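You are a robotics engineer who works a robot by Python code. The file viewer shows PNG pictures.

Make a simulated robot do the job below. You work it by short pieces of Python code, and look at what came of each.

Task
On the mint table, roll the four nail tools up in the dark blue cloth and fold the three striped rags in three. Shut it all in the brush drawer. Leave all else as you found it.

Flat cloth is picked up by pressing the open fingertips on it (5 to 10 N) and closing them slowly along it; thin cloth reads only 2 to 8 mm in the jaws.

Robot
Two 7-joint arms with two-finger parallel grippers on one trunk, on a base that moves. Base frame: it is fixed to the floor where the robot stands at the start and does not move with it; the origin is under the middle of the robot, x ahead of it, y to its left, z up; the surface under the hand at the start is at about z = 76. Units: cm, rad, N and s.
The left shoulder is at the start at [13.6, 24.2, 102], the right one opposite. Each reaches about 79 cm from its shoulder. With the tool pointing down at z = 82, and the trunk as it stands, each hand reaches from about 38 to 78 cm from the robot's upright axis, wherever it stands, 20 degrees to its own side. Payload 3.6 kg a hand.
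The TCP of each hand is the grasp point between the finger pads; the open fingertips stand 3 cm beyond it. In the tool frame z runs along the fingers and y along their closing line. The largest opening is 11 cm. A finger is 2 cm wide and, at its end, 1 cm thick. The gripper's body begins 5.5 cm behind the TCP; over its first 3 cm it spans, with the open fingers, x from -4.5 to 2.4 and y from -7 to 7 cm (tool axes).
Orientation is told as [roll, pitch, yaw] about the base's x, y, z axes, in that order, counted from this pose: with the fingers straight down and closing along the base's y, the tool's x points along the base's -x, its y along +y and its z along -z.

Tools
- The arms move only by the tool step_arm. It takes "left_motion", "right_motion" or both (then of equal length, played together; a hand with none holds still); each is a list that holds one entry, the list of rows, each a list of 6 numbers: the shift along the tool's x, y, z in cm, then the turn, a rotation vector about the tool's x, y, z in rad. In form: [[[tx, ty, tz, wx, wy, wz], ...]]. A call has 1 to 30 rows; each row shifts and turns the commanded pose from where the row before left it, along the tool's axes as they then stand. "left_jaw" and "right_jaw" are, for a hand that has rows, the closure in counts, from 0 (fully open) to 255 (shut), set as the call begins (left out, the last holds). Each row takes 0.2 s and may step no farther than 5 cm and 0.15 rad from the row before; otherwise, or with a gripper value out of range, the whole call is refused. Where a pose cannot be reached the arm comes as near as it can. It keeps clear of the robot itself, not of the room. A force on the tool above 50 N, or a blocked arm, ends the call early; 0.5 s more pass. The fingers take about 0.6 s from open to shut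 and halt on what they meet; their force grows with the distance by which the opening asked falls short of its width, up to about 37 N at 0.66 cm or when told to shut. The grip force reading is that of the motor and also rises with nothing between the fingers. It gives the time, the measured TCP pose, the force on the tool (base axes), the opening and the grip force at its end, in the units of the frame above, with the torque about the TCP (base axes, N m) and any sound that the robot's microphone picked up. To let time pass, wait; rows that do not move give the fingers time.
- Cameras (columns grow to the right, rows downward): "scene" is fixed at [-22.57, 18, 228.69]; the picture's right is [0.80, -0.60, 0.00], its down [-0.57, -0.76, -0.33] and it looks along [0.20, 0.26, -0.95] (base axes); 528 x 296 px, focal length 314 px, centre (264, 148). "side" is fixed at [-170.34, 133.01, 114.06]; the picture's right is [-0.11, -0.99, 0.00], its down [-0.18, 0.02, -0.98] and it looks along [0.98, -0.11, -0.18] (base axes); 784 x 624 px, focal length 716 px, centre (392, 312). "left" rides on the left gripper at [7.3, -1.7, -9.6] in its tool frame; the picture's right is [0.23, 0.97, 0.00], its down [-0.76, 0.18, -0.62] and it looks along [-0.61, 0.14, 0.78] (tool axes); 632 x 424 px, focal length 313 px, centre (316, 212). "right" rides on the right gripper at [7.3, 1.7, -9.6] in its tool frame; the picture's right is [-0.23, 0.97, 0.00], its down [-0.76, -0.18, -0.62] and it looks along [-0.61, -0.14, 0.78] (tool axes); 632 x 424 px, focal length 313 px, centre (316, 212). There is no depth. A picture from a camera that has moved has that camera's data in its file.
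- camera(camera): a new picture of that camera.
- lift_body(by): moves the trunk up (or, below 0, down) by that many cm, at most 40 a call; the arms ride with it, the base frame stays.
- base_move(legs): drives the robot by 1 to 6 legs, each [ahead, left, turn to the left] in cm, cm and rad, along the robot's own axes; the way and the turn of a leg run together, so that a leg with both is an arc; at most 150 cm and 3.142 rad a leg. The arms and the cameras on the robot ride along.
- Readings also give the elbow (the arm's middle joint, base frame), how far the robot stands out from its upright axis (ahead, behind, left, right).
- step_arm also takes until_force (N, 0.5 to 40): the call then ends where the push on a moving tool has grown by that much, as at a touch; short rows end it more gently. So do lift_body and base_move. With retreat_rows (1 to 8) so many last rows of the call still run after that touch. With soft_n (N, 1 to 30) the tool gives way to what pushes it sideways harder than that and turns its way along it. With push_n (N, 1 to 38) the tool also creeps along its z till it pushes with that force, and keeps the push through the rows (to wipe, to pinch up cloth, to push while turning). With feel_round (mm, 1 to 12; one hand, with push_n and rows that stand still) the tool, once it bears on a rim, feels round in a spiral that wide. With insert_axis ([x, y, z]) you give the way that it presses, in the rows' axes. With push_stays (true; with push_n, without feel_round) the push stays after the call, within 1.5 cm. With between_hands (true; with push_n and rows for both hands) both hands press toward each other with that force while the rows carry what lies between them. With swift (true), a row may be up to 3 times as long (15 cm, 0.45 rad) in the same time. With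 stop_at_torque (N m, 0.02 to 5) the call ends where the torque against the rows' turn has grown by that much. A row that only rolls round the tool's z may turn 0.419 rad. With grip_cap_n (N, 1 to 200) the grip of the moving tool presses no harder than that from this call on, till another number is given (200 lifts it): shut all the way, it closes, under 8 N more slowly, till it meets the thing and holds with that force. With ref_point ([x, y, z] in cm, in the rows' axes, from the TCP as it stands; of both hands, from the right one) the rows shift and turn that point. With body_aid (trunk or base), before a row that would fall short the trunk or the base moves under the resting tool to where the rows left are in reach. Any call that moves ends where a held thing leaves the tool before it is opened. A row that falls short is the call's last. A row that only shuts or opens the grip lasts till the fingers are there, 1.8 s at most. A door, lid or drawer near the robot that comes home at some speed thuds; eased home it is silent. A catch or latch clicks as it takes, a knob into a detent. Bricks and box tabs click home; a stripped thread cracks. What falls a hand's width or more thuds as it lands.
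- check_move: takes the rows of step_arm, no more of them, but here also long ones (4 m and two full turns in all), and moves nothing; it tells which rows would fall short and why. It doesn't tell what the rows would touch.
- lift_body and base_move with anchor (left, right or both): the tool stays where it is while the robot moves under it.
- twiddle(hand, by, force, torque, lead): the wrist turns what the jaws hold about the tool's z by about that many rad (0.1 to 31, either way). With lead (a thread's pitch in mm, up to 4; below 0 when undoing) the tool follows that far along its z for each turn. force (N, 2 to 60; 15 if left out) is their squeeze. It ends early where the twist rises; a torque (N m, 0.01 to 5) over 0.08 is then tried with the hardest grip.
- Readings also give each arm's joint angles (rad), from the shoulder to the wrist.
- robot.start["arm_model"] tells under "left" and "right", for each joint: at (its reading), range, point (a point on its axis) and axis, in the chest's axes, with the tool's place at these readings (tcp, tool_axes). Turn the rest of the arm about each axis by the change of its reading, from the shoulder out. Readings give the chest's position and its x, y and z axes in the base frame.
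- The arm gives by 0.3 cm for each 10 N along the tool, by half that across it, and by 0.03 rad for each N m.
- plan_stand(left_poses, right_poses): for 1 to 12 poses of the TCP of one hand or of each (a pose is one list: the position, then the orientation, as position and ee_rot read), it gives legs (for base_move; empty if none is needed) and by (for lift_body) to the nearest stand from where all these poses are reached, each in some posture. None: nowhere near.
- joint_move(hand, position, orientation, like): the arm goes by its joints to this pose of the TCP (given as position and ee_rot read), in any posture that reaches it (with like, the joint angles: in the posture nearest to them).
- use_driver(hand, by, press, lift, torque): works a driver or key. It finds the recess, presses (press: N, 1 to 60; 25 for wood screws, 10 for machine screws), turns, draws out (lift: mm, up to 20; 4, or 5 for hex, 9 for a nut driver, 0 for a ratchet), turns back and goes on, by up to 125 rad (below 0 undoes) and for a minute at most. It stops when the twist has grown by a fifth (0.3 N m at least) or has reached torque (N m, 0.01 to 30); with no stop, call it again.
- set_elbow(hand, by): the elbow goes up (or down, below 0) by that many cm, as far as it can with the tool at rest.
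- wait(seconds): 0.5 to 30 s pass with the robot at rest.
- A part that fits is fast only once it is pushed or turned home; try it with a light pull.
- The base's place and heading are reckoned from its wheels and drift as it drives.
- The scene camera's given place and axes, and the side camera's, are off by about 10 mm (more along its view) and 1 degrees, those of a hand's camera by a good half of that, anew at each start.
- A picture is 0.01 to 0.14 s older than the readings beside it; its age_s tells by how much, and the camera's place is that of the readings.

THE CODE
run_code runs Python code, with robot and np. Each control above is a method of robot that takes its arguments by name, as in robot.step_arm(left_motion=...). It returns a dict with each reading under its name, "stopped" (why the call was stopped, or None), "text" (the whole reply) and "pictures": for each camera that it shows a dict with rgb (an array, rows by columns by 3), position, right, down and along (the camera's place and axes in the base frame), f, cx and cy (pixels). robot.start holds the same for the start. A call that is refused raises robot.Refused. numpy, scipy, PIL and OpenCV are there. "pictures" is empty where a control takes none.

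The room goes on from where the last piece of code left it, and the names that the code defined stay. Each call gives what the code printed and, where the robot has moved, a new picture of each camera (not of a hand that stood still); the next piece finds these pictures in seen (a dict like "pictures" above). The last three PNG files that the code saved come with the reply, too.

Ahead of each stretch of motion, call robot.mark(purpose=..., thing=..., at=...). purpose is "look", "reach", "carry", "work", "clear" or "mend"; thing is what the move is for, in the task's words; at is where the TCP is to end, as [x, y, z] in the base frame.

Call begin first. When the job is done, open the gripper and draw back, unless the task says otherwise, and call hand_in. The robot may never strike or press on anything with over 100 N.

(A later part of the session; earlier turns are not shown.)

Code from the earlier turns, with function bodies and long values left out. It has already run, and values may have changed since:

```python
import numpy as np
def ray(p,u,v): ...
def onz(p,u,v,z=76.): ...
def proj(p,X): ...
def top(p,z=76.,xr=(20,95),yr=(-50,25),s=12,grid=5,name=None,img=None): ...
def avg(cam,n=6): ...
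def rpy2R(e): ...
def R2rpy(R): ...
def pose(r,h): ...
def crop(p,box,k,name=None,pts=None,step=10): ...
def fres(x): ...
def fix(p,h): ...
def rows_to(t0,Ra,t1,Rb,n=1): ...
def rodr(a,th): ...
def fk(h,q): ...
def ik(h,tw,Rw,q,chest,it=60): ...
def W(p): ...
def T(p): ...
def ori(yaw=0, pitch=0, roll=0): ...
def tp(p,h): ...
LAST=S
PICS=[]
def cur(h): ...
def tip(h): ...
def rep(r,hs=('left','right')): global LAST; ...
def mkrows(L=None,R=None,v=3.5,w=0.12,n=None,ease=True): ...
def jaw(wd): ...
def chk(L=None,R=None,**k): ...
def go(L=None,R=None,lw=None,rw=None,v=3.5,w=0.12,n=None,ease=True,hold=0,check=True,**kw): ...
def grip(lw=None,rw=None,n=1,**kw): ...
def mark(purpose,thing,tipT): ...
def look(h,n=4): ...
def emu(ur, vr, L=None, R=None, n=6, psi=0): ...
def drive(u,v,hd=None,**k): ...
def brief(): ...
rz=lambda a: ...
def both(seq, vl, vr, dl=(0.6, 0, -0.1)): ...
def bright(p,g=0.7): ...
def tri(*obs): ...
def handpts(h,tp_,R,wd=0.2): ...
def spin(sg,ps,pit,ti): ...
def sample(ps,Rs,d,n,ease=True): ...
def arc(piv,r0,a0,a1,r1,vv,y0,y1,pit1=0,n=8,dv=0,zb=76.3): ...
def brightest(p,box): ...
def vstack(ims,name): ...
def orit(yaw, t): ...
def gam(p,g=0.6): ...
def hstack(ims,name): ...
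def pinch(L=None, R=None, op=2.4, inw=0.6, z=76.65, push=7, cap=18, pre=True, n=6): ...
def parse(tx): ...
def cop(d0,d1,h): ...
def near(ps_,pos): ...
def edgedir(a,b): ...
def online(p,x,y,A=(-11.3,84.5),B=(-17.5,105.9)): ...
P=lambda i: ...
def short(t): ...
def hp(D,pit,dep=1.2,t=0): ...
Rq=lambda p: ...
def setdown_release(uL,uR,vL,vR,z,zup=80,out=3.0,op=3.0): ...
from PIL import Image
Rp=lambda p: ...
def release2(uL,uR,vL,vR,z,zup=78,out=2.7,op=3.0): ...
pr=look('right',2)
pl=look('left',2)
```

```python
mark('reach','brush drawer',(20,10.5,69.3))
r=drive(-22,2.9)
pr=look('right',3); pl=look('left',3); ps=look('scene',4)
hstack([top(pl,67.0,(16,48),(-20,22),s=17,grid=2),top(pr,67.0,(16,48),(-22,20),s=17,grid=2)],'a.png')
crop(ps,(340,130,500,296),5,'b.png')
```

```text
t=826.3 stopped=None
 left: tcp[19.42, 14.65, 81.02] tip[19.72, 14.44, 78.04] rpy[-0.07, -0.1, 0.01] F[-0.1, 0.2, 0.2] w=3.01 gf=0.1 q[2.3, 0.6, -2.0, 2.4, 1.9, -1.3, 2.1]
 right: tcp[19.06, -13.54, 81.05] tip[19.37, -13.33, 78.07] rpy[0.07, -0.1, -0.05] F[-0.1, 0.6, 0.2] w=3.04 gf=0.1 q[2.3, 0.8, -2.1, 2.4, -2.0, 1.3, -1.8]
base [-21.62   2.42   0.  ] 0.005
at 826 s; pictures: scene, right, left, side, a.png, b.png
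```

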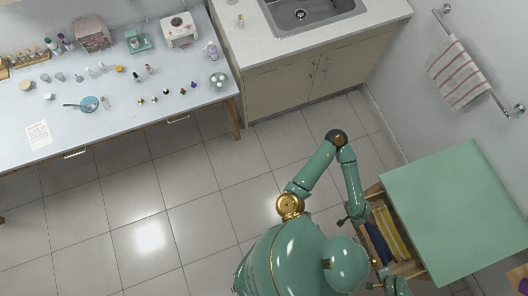

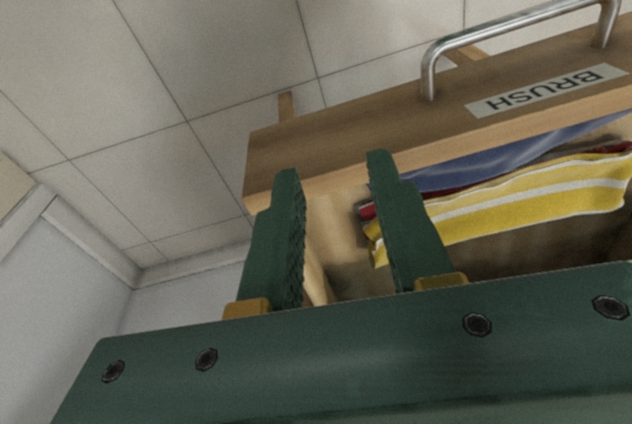

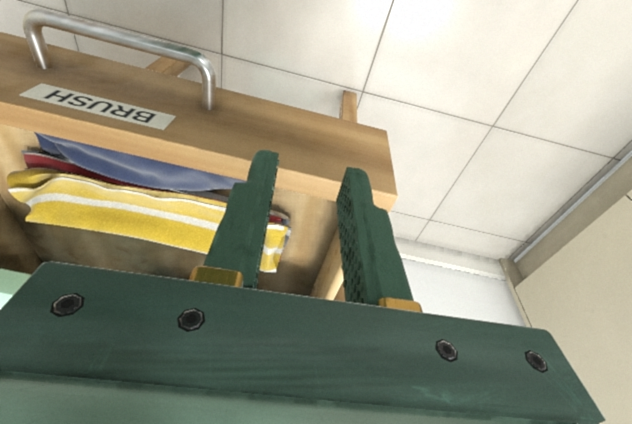

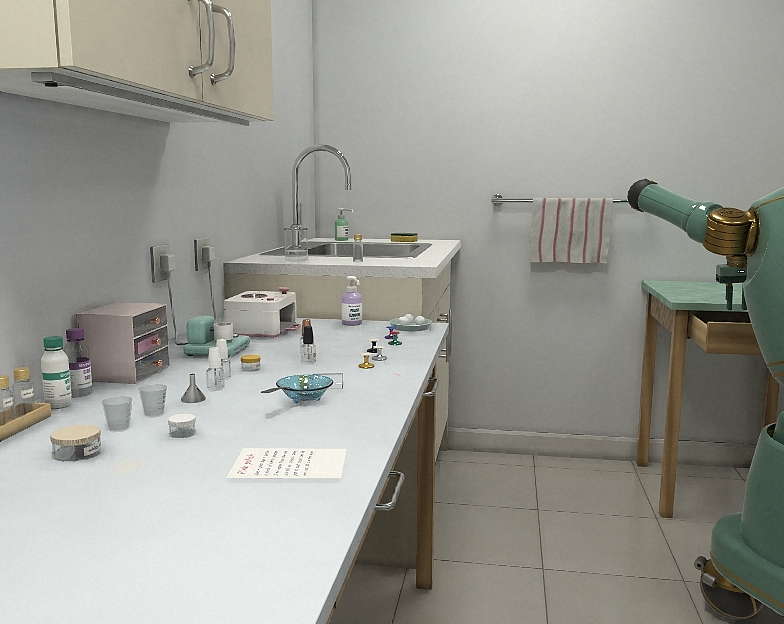

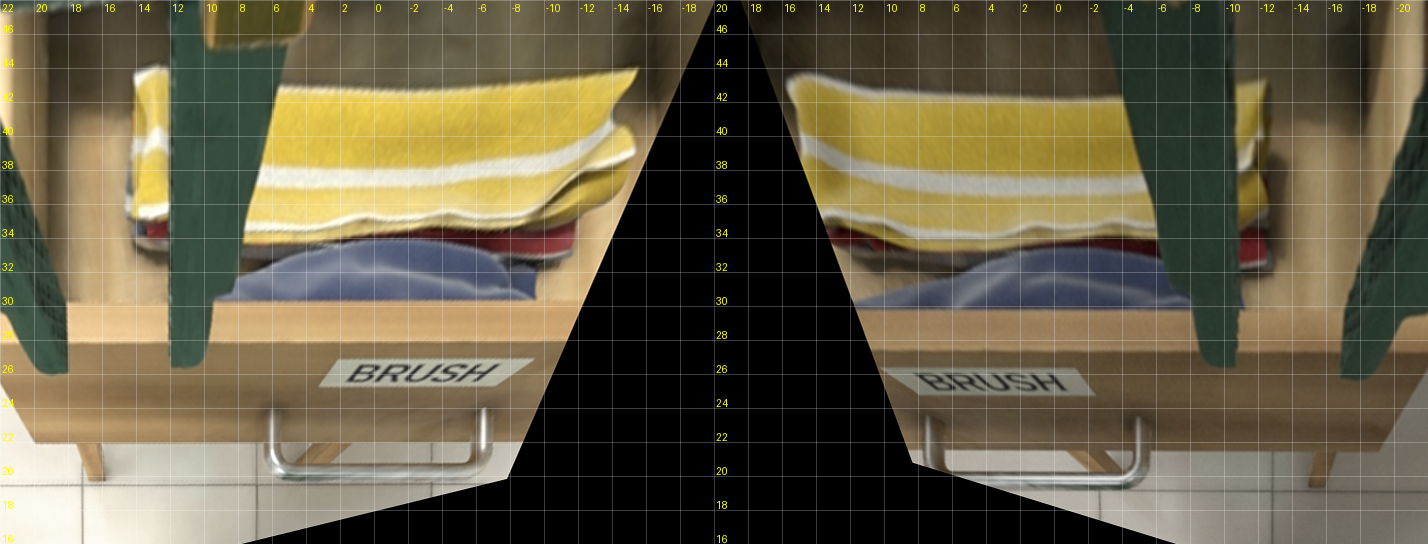

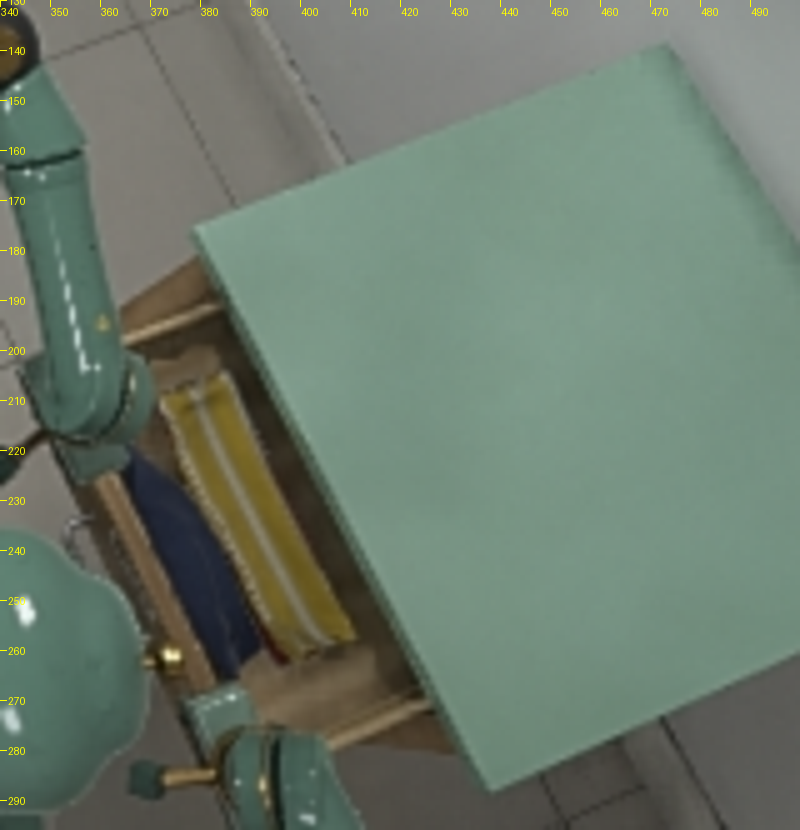

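```python
pl=look('left',6); pr=look('right',6)
prr=[p for h,p in PICS if h=='right'][-3]
hstack([crop(pl,(0,120,130,240),6),crop(pr,(335,180,425,280),7)],'a.png')
hstack([crop(prr,(290,0,420,150),6),crop(pl,(240,190,320,290),7)],'b.png')
```

```text
at 826 s; pictures: a.png, b.png
```

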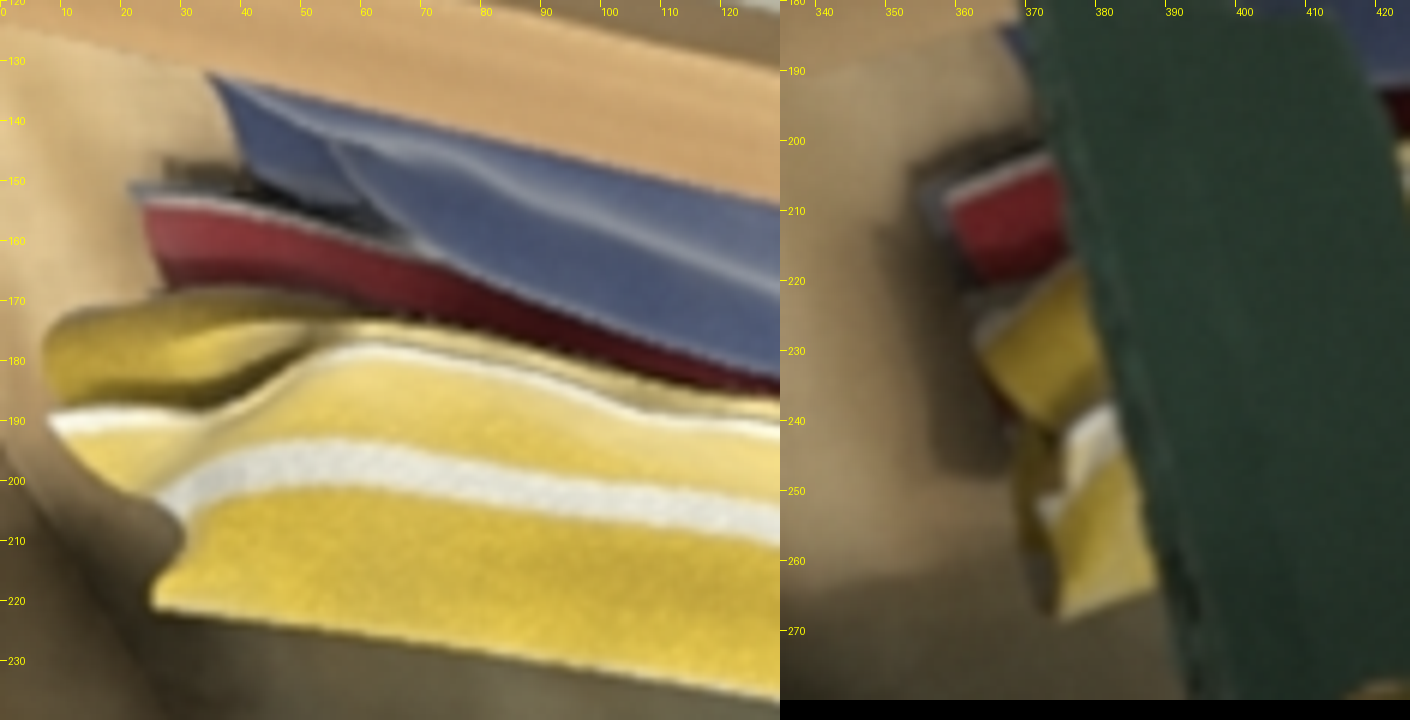

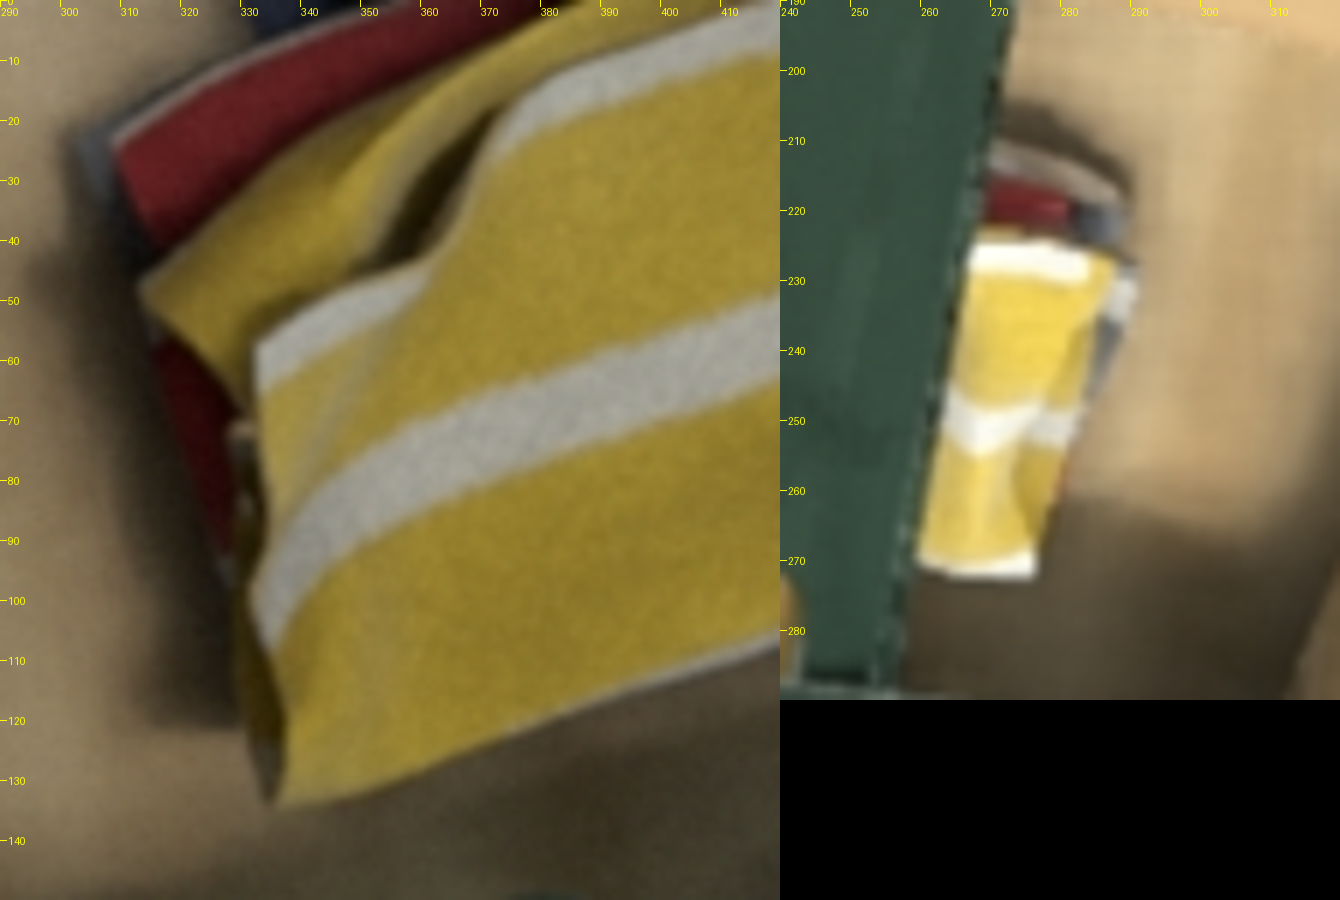

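```python
print('top layer corner',tri((pl,8,189.5),(pr,375.5,243),(prr,332.5,58)))
print('far corner',tri((pl,25.5,221),(pr,375,268),(prr,336,134)))
print('near fold corner',tri((pl,7.5,176),(pr,363,229),(prr,313,49)))
print('red corner',tri((pl,23.5,152.5),(pr,358.5,208),(prr,308.5,24)))
```

```text
top layer corner (array([ 35.19, -11.76,  69.77]), [0.24, 0.1, 0.16])
far corner (array([ 40.46, -12.64,  69.08]), [0.23, 0.24, 0.19])
near fold corner (array([ 34.74, -12.65,  68.29]), [0.43, 0.33, 0.16])
red corner (array([ 33.79, -12.53,  65.97]), [0.23, 0.2, 0.08])
at 826 s; pictures: none, as the robot has not moved
```

```python
Rs=ori(0,-0.2,0.02)
Rw=[((28,-10.5,77.5),ori(-0.03,-0.15,0.05)),((35.2,-8.2,73.5),Rs),((36.3,-7.8,68.3),Rs)]
print(chk(None,Rw+[((36.3,-7.8,66.4),Rs),((36.3,-10.4,66.4),Rs)],v=3))
mark('mend','yellow striped rag',(36.3,-10.4,66.6))
r=go(R=Rw,rw=0.3,v=3)
r=go(R=[((36.3,-7.8,66.45),None)],v=0.6,until_force=1.8)
pr=look('right',2)
```

```text
11 rows: every row is in reach
t=829.3 stopped=None
 right: tcp[35.73, -7.96, 71.19] tip[36.31, -7.89, 68.25] rpy[0.02, -0.2, -0.01] F[0.3, 0.4, 0.6] w=0.25 gf=0.0 q[2.0, 0.4, -2.1, 1.7, -2.1, 1.2, -2.1]
 {"right joints allow a turn about the tool's z of": [5.585, -1.047]}
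t=830.8 stopped=None
 right: tcp[35.75, -7.86, 69.45] tip[36.34, -7.79, 66.51] rpy[0.02, -0.2, -0.01] F[0.5, 0.4, 0.6] w=0.25 gf=0.1 q[2.0, 0.4, -2.1, 1.7, -2.1, 1.1, -2.1]
 {"right joints allow a turn about the tool's z of": [5.585, -1.047]}
at 831 s; pictures: scene, right, side
```

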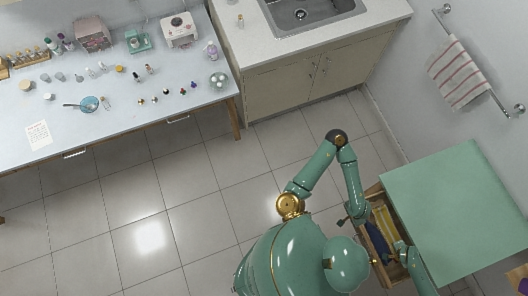

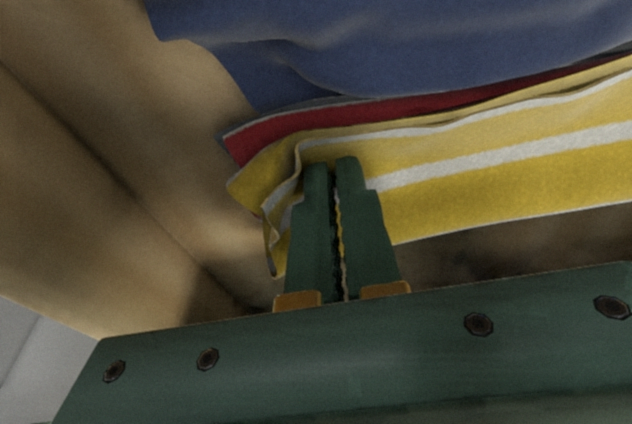

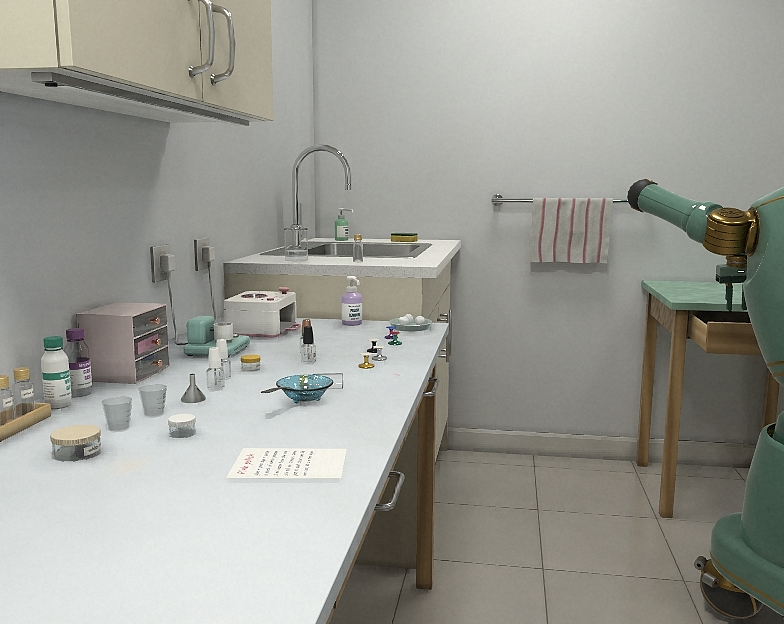

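```python
r=go(R=[((36.3,-9.9,66.4),None)],rw=4.4,n=2,ease=False,hold=2,check=False)
pr=look('right',2); pl=look('left',3)
hstack([crop(pr,(180,60,420,300),3),crop(pl,(0,120,130,240),6)],'a.png')
```

```text
t=831.7 stopped=None
 right: tcp[35.69, -9.97, 69.34] tip[36.28, -9.9, 66.4] rpy[0.02, -0.2, -0.0] F[0.3, 0.7, 1.0] w=4.43 gf=0.0 q[2.0, 0.5, -2.2, 1.7, -2.1, 1.1, -2.1]
 {'left_mean force': [0.02, -0.09, 0.55], 'right_mean force': [0.76, 0.56, 0.84], "right joints allow a turn about the tool's z of": [5.585, -1.047]}
at 832 s; pictures: scene, right, side, a.png
```

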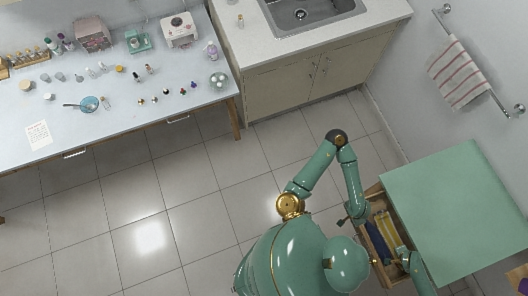

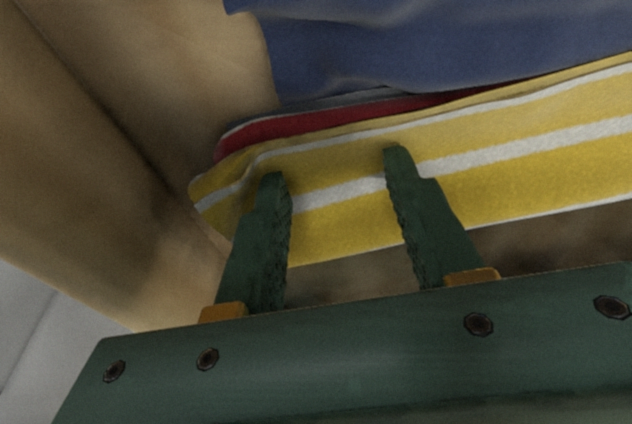

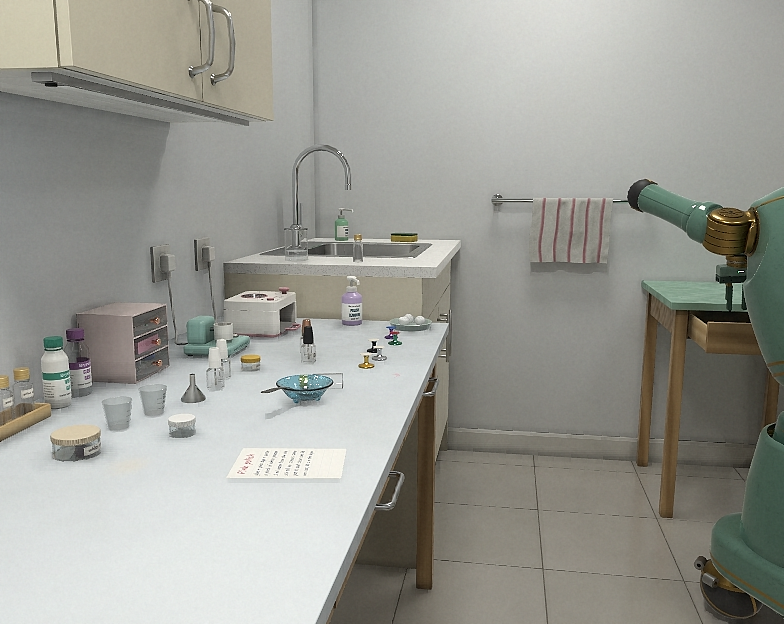

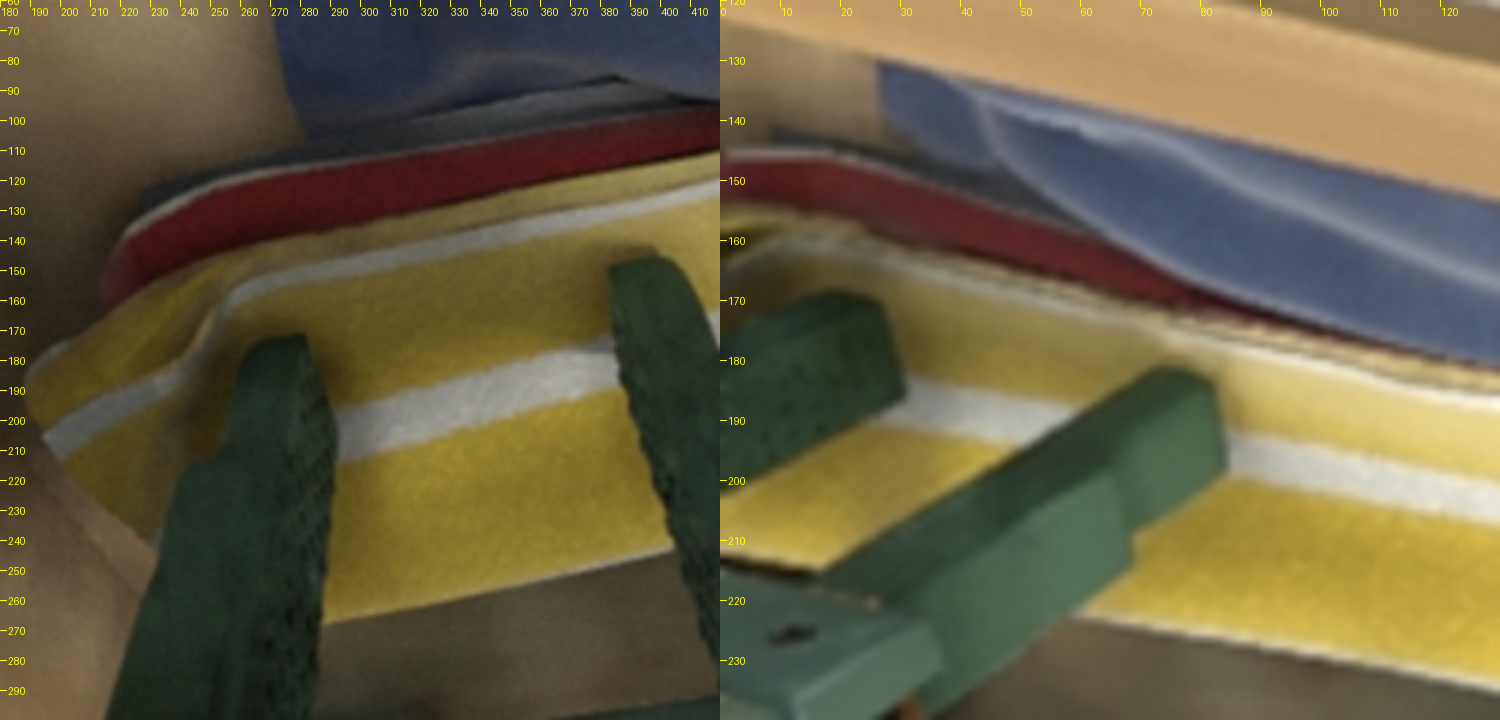

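```python
r=go(R=[((36.3,-9.9,68.5),None),((36.0,-11.5,72),None)],v=1.6)
pr=look('right',3); pl=look('left',3); ps=look('scene',3)
hstack([top(pl,67.0,(26,48),(-20,20),s=18,grid=2),top(pr,67.0,(26,48),(-22,6),s=18,grid=2)],'a.png')
hstack([crop(pr,(180,20,420,260),3),crop(ps,(350,180,440,290),6)],'b.png')
```

```text
t=833.1 stopped=None
 right: tcp[35.38, -11.52, 74.95] tip[35.97, -11.45, 72.01] rpy[0.02, -0.2, -0.0] F[0.4, 0.4, 0.3] w=4.43 gf=0.1 q[2.1, 0.5, -2.1, 1.8, -2.0, 1.2, -2.2]
 {"right joints allow a turn about the tool's z of": [5.76, -0.873]}
at 833 s; pictures: scene, right, side, a.png, b.png
```

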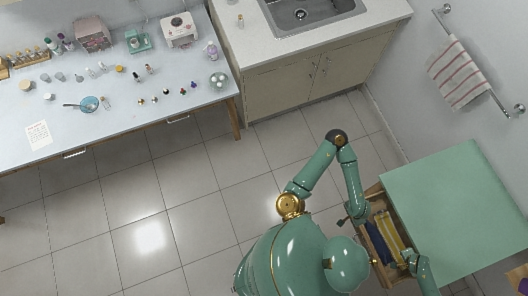

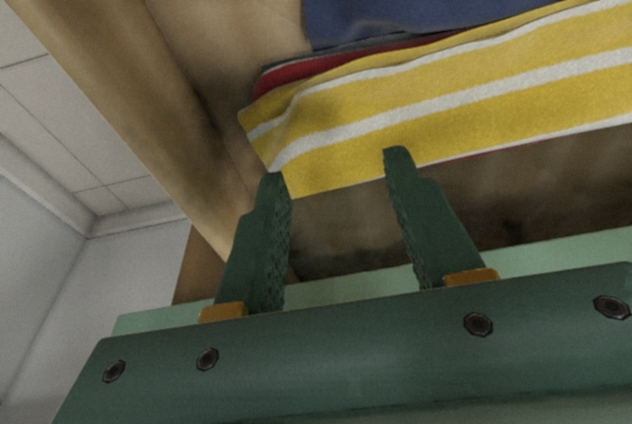

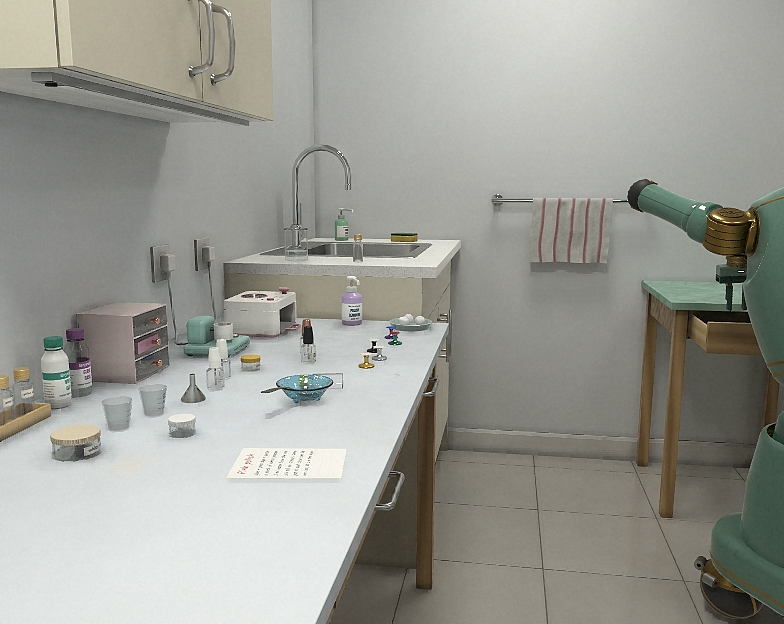

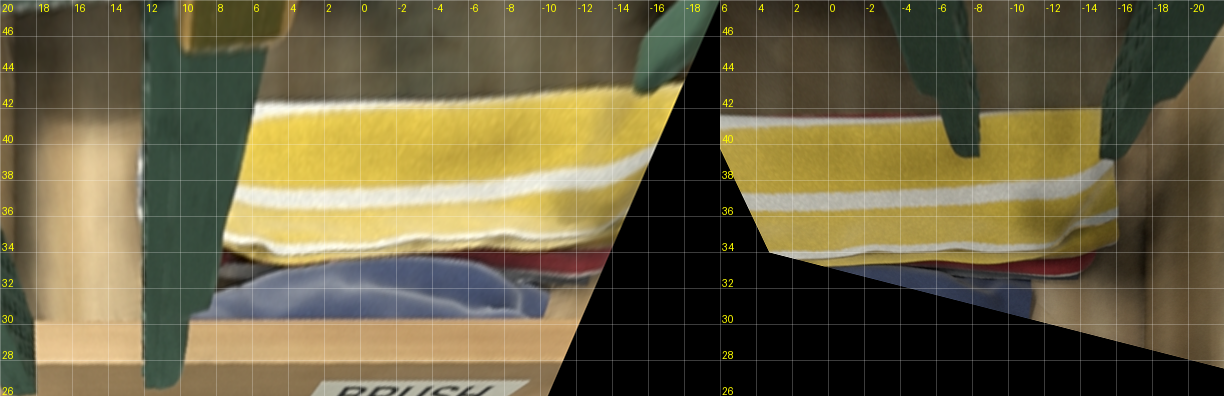

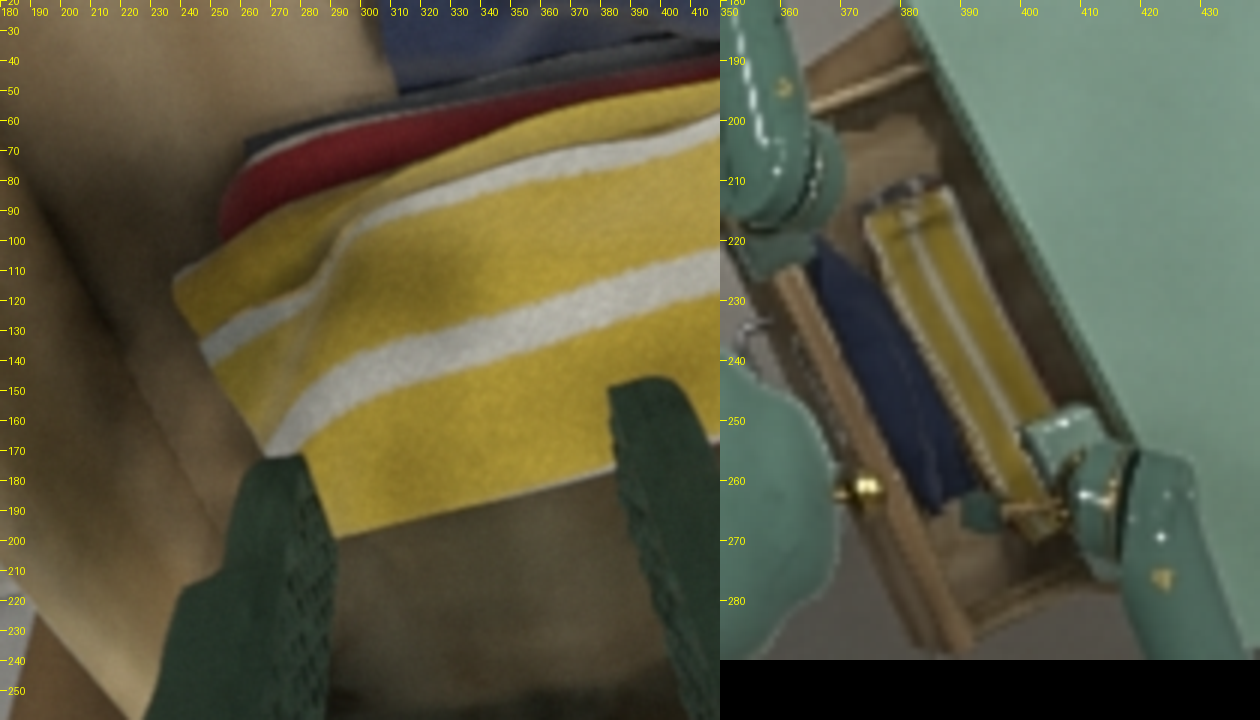

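```python
Lw=[((19.8,12.5,74.5),ori(0,-0.3,-0.03)),((21.3,10.8,69.2),ori(0,-0.5,0))]
Rw=[((34.5,-13,77.5),ori(0,-0.17,0.02)),((26,-18,82),ori(-0.05,-0.1,0.02))]
Lpush=[((32,10.8,69),ori(0,-0.72,0)),((41.3,10.8,68.7),ori(0,-0.93,0))]
print(chk(Lw+Lpush+[((46,10.8,68.7),ori(0,-0.93,0))],None,v=3))
mark('reach','brush drawer',(21.3,10.8,69.2))
r=go(L=Lw,R=Rw,v=2.4)
pl=look('left',3); ps=look('scene',3)
crop(ps,(330,170,450,296),7,'a.png')
```

```text
13 rows: every row is in reach
t=835.0 stopped=None
 left: tcp[19.83, 10.78, 71.88] tip[21.28, 10.78, 69.25] rpy[-0.0, -0.5, 0.0] F[0.2, -0.3, 0.1] w=3.01 gf=0.0 q[2.0, 0.3, -2.2, 2.4, 1.3, -1.7, 2.8]
 right: tcp[25.59, -18.04, 84.97] tip[25.92, -17.99, 81.99] rpy[0.02, -0.11, -0.06] F[0.4, 0.2, 0.3] w=4.43 gf=0.0 q[2.5, 0.9, -2.2, 2.2, -1.9, 1.4, -2.2]
 {"left joints allow a turn about the tool's z of": [6.109, -0.175], "right joints allow a turn about the tool's z of": [5.411, -0.698]}
at 835 s; pictures: scene, right, left, side, a.png
```

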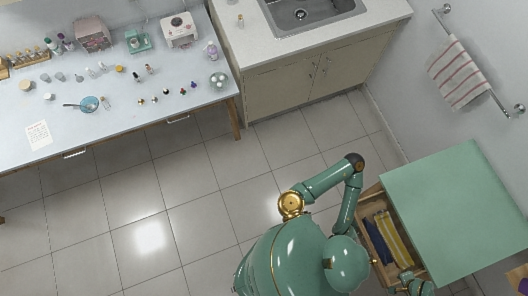

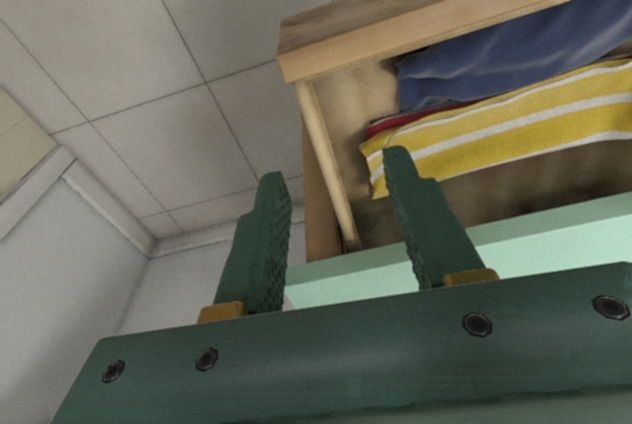

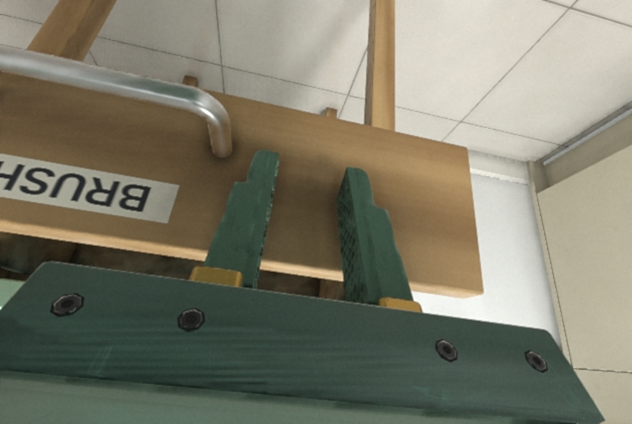

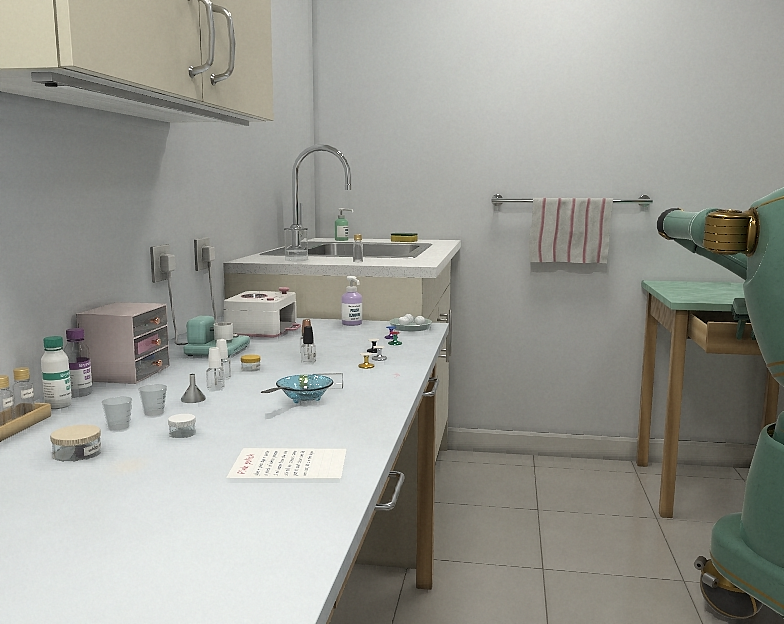

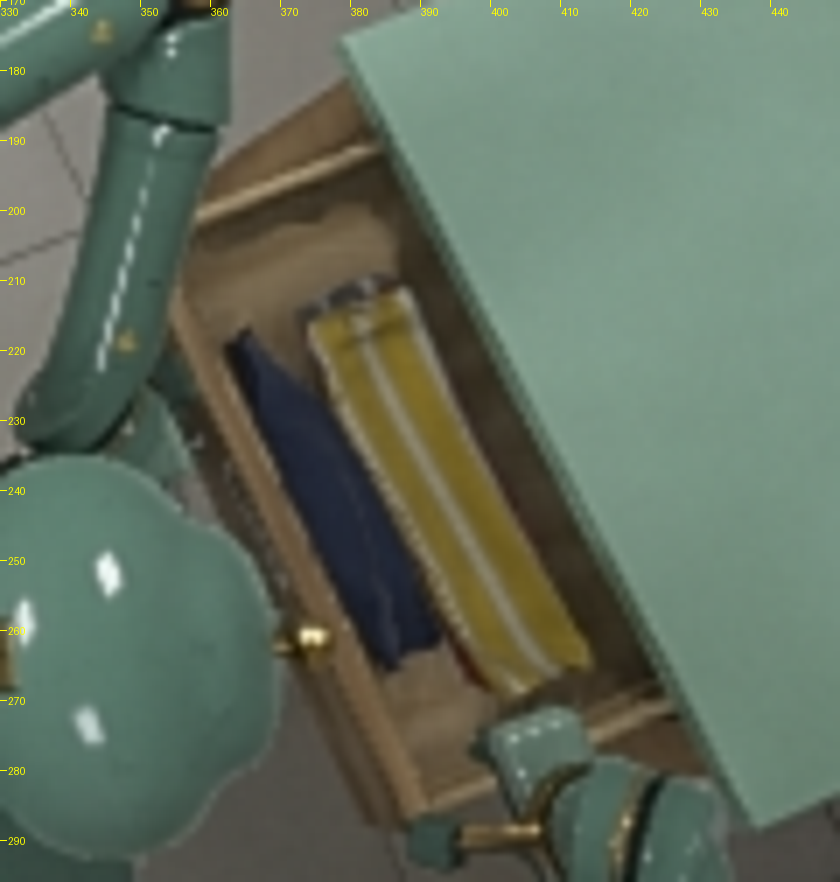

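```python
mark('work','brush drawer',(44,10.8,68.7))
Lpush=[((32,10.8,69),ori(0,-0.72,0)),((40.5,10.8,68.8),ori(0,-0.93,0))]
print(chk(Lpush,None,v=1.1))
r=go(L=Lpush,v=1.1)
print(r['text'][-400:])
```

```text
19 rows: every row is in reach
t=839.4 stopped=None
 left: tcp[37.97, 10.82, 70.51] tip[40.37, 10.83, 68.7] rpy[0.0, -0.92, -0.0] F[-5.7, 0.1, 1.6] w=3.01 gf=0.1 q[1.7, 0.4, -2.1, 1.9, 0.7, -1.6, 2.5]
 {"left joints allow a turn about the tool's z of": [5.76, -2.269]}
47, 0.866, -2.162, 2.232, -1.873, 1.419, -2.229]
right_elbow: [-0.31, -44.8, 112.52]
left joints allow a turn about the tool's z of: [5.76, -2.269]
trunk travel left (down, up): [-14.0, 62.3]
robot x, y, heading: [-20.14, 8.09, -0.265]
stands out: [62.0, 30.0, 40.0, 54.0]
chest position: [-8.76, 5.52, 102.62]
chest axes: [[0.912, -0.2489, -0.3259], [0.2633, 0.9647, 0.0], [0.3144, -0.0858, 0.9454]]
at 839 s; pictures: scene, left, side
```

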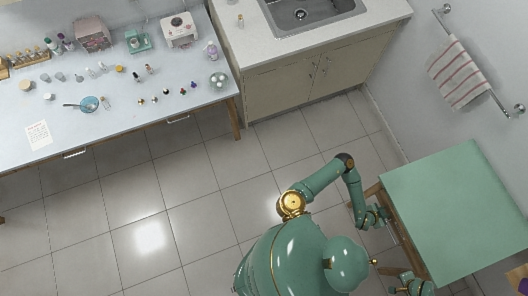

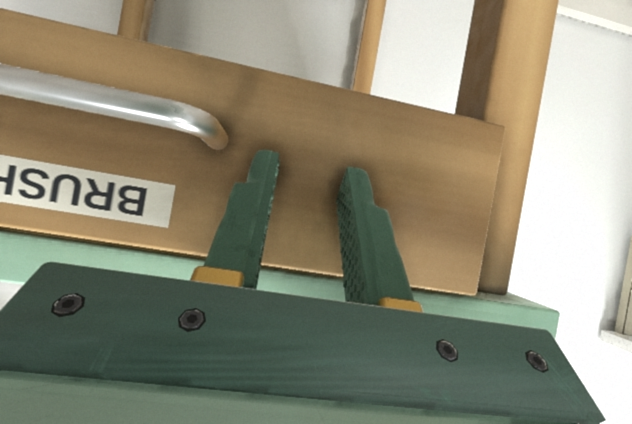

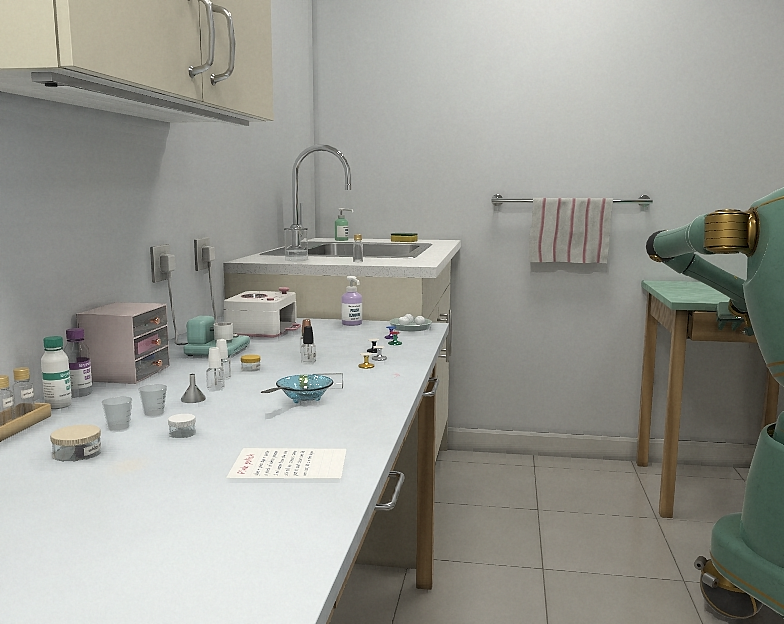

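```python
r=go(L=[((46.2,10.8,68.7),None)],n=22,ease=False,until_force=7)
print([l for l in r['text'].split('\n') if 'sound' in l.lower() or 'stop' in l.lower()])
pl=look('left',3); pd=look('side',4); crop(pd,(640,260,784,370),7,'a.png')
```

```text
t=843.6 stopped=stopped in row 18 (left hand): the force on the tool changed by as much as was asked; the commanded pose now lies on the row's line, as far along as the tool got
 left: tcp[42.13, 10.8, 70.55] tip[44.51, 10.79, 68.73] rpy[0.0, -0.92, -0.01] F[-3.6, 0.2, 0.6] w=3.01 gf=0.0 q[1.8, 0.3, -2.1, 1.7, 0.7, -1.4, 2.3]
 {"left joints allow a turn about the tool's z of": [5.76, -2.269], 'heard': 'thud', 'stopped in row 18 (left hand)': "the force on the tool changed by as much as was asked; the commanded pose now lies on the row's line, as far along as the tool got"}
["stopped in row 18 (left hand): the force on the tool changed by as much as was asked; the commanded pose now lies on the row's line, as far along as the tool got"]
at 844 s; pictures: scene, left, side, a.png
```

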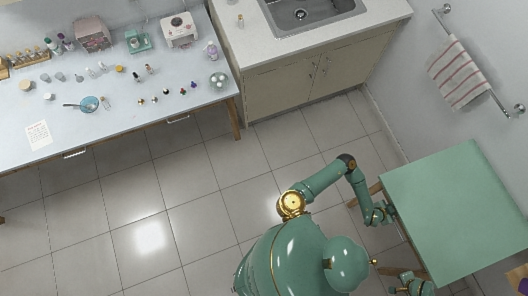

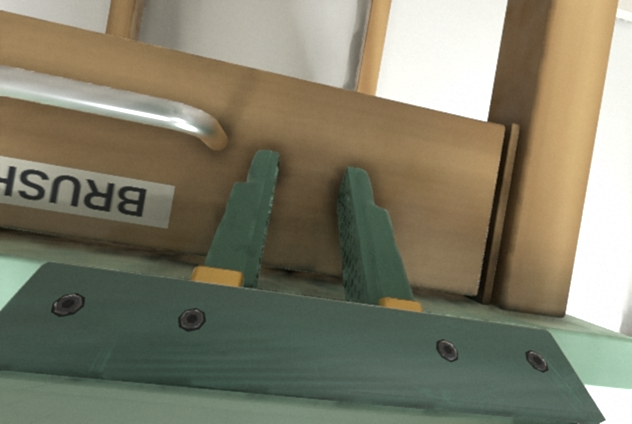

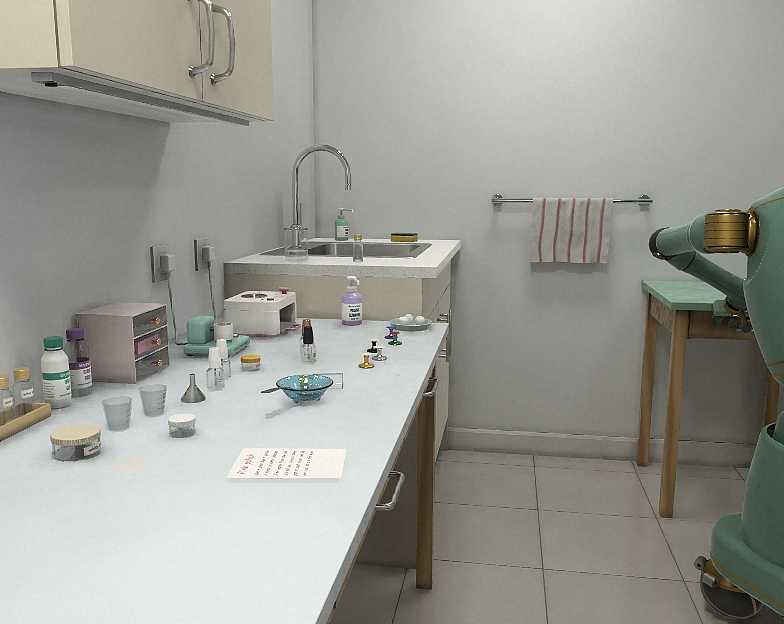

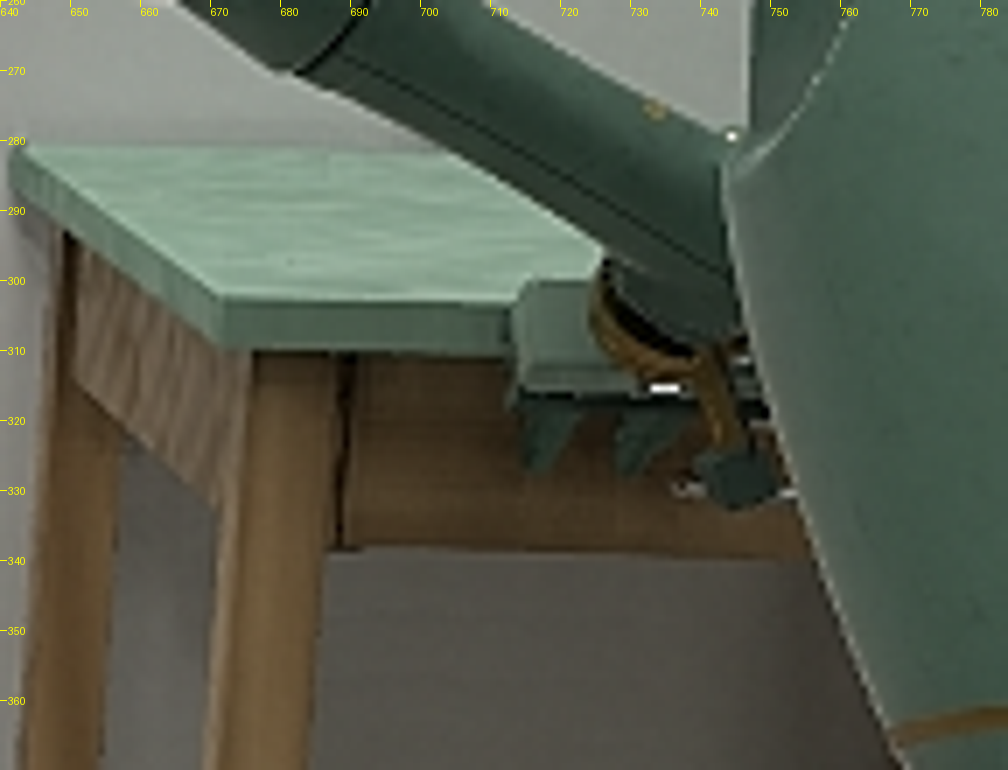

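```python
Lw=[((39,11.5,70.5),ori(0,-0.85,0)),((28,17,79),ori(0,-0.35,0))]
Rw=[((26,-18,82),None)]
print(chk(Lw,None,v=2.6))
mark('clear','brush drawer',(28,17,79))
r=go(L=Lw,R=[(tip('right'),None)],lw=11,rw=11,v=2.6,grip_cap_n=200)
pl=look('left',3); pr=look('right',3); pd=look('side',5)
old=[p for h,p in PICS if h=='side'][-3]
hstack([crop(old,(620,380,784,560),4),crop(pd,(620,380,784,560),4)],'a.png')
Image.fromarray(np.hstack([pl['rgb'],pr['rgb']]).astype(np.uint8)).save('b.png')
```

```text
9 rows: every row is in reach
t=845.8 stopped=None
 left: tcp[26.89, 16.92, 81.71] tip[27.94, 16.9, 78.9] rpy[-0.01, -0.36, 0.0] F[0.1, -0.4, 0.4] w=11.0 gf=0.1 q[2.1, 0.7, -1.9, 2.3, 1.7, -1.6, 2.1]
 right: tcp[25.65, -18.0, 84.89] tip[25.96, -17.95, 81.91] rpy[0.02, -0.1, -0.06] F[0.2, 0.1, 0.4] w=11.0 gf=0.1 q[2.5, 0.9, -2.2, 2.2, -1.9, 1.4, -2.2]
 {"left joints allow a turn about the tool's z of": [5.061, -0.873], "right joints allow a turn about the tool's z of": [5.411, -0.698]}
at 846 s; pictures: scene, right, left, side, a.png, b.png
```

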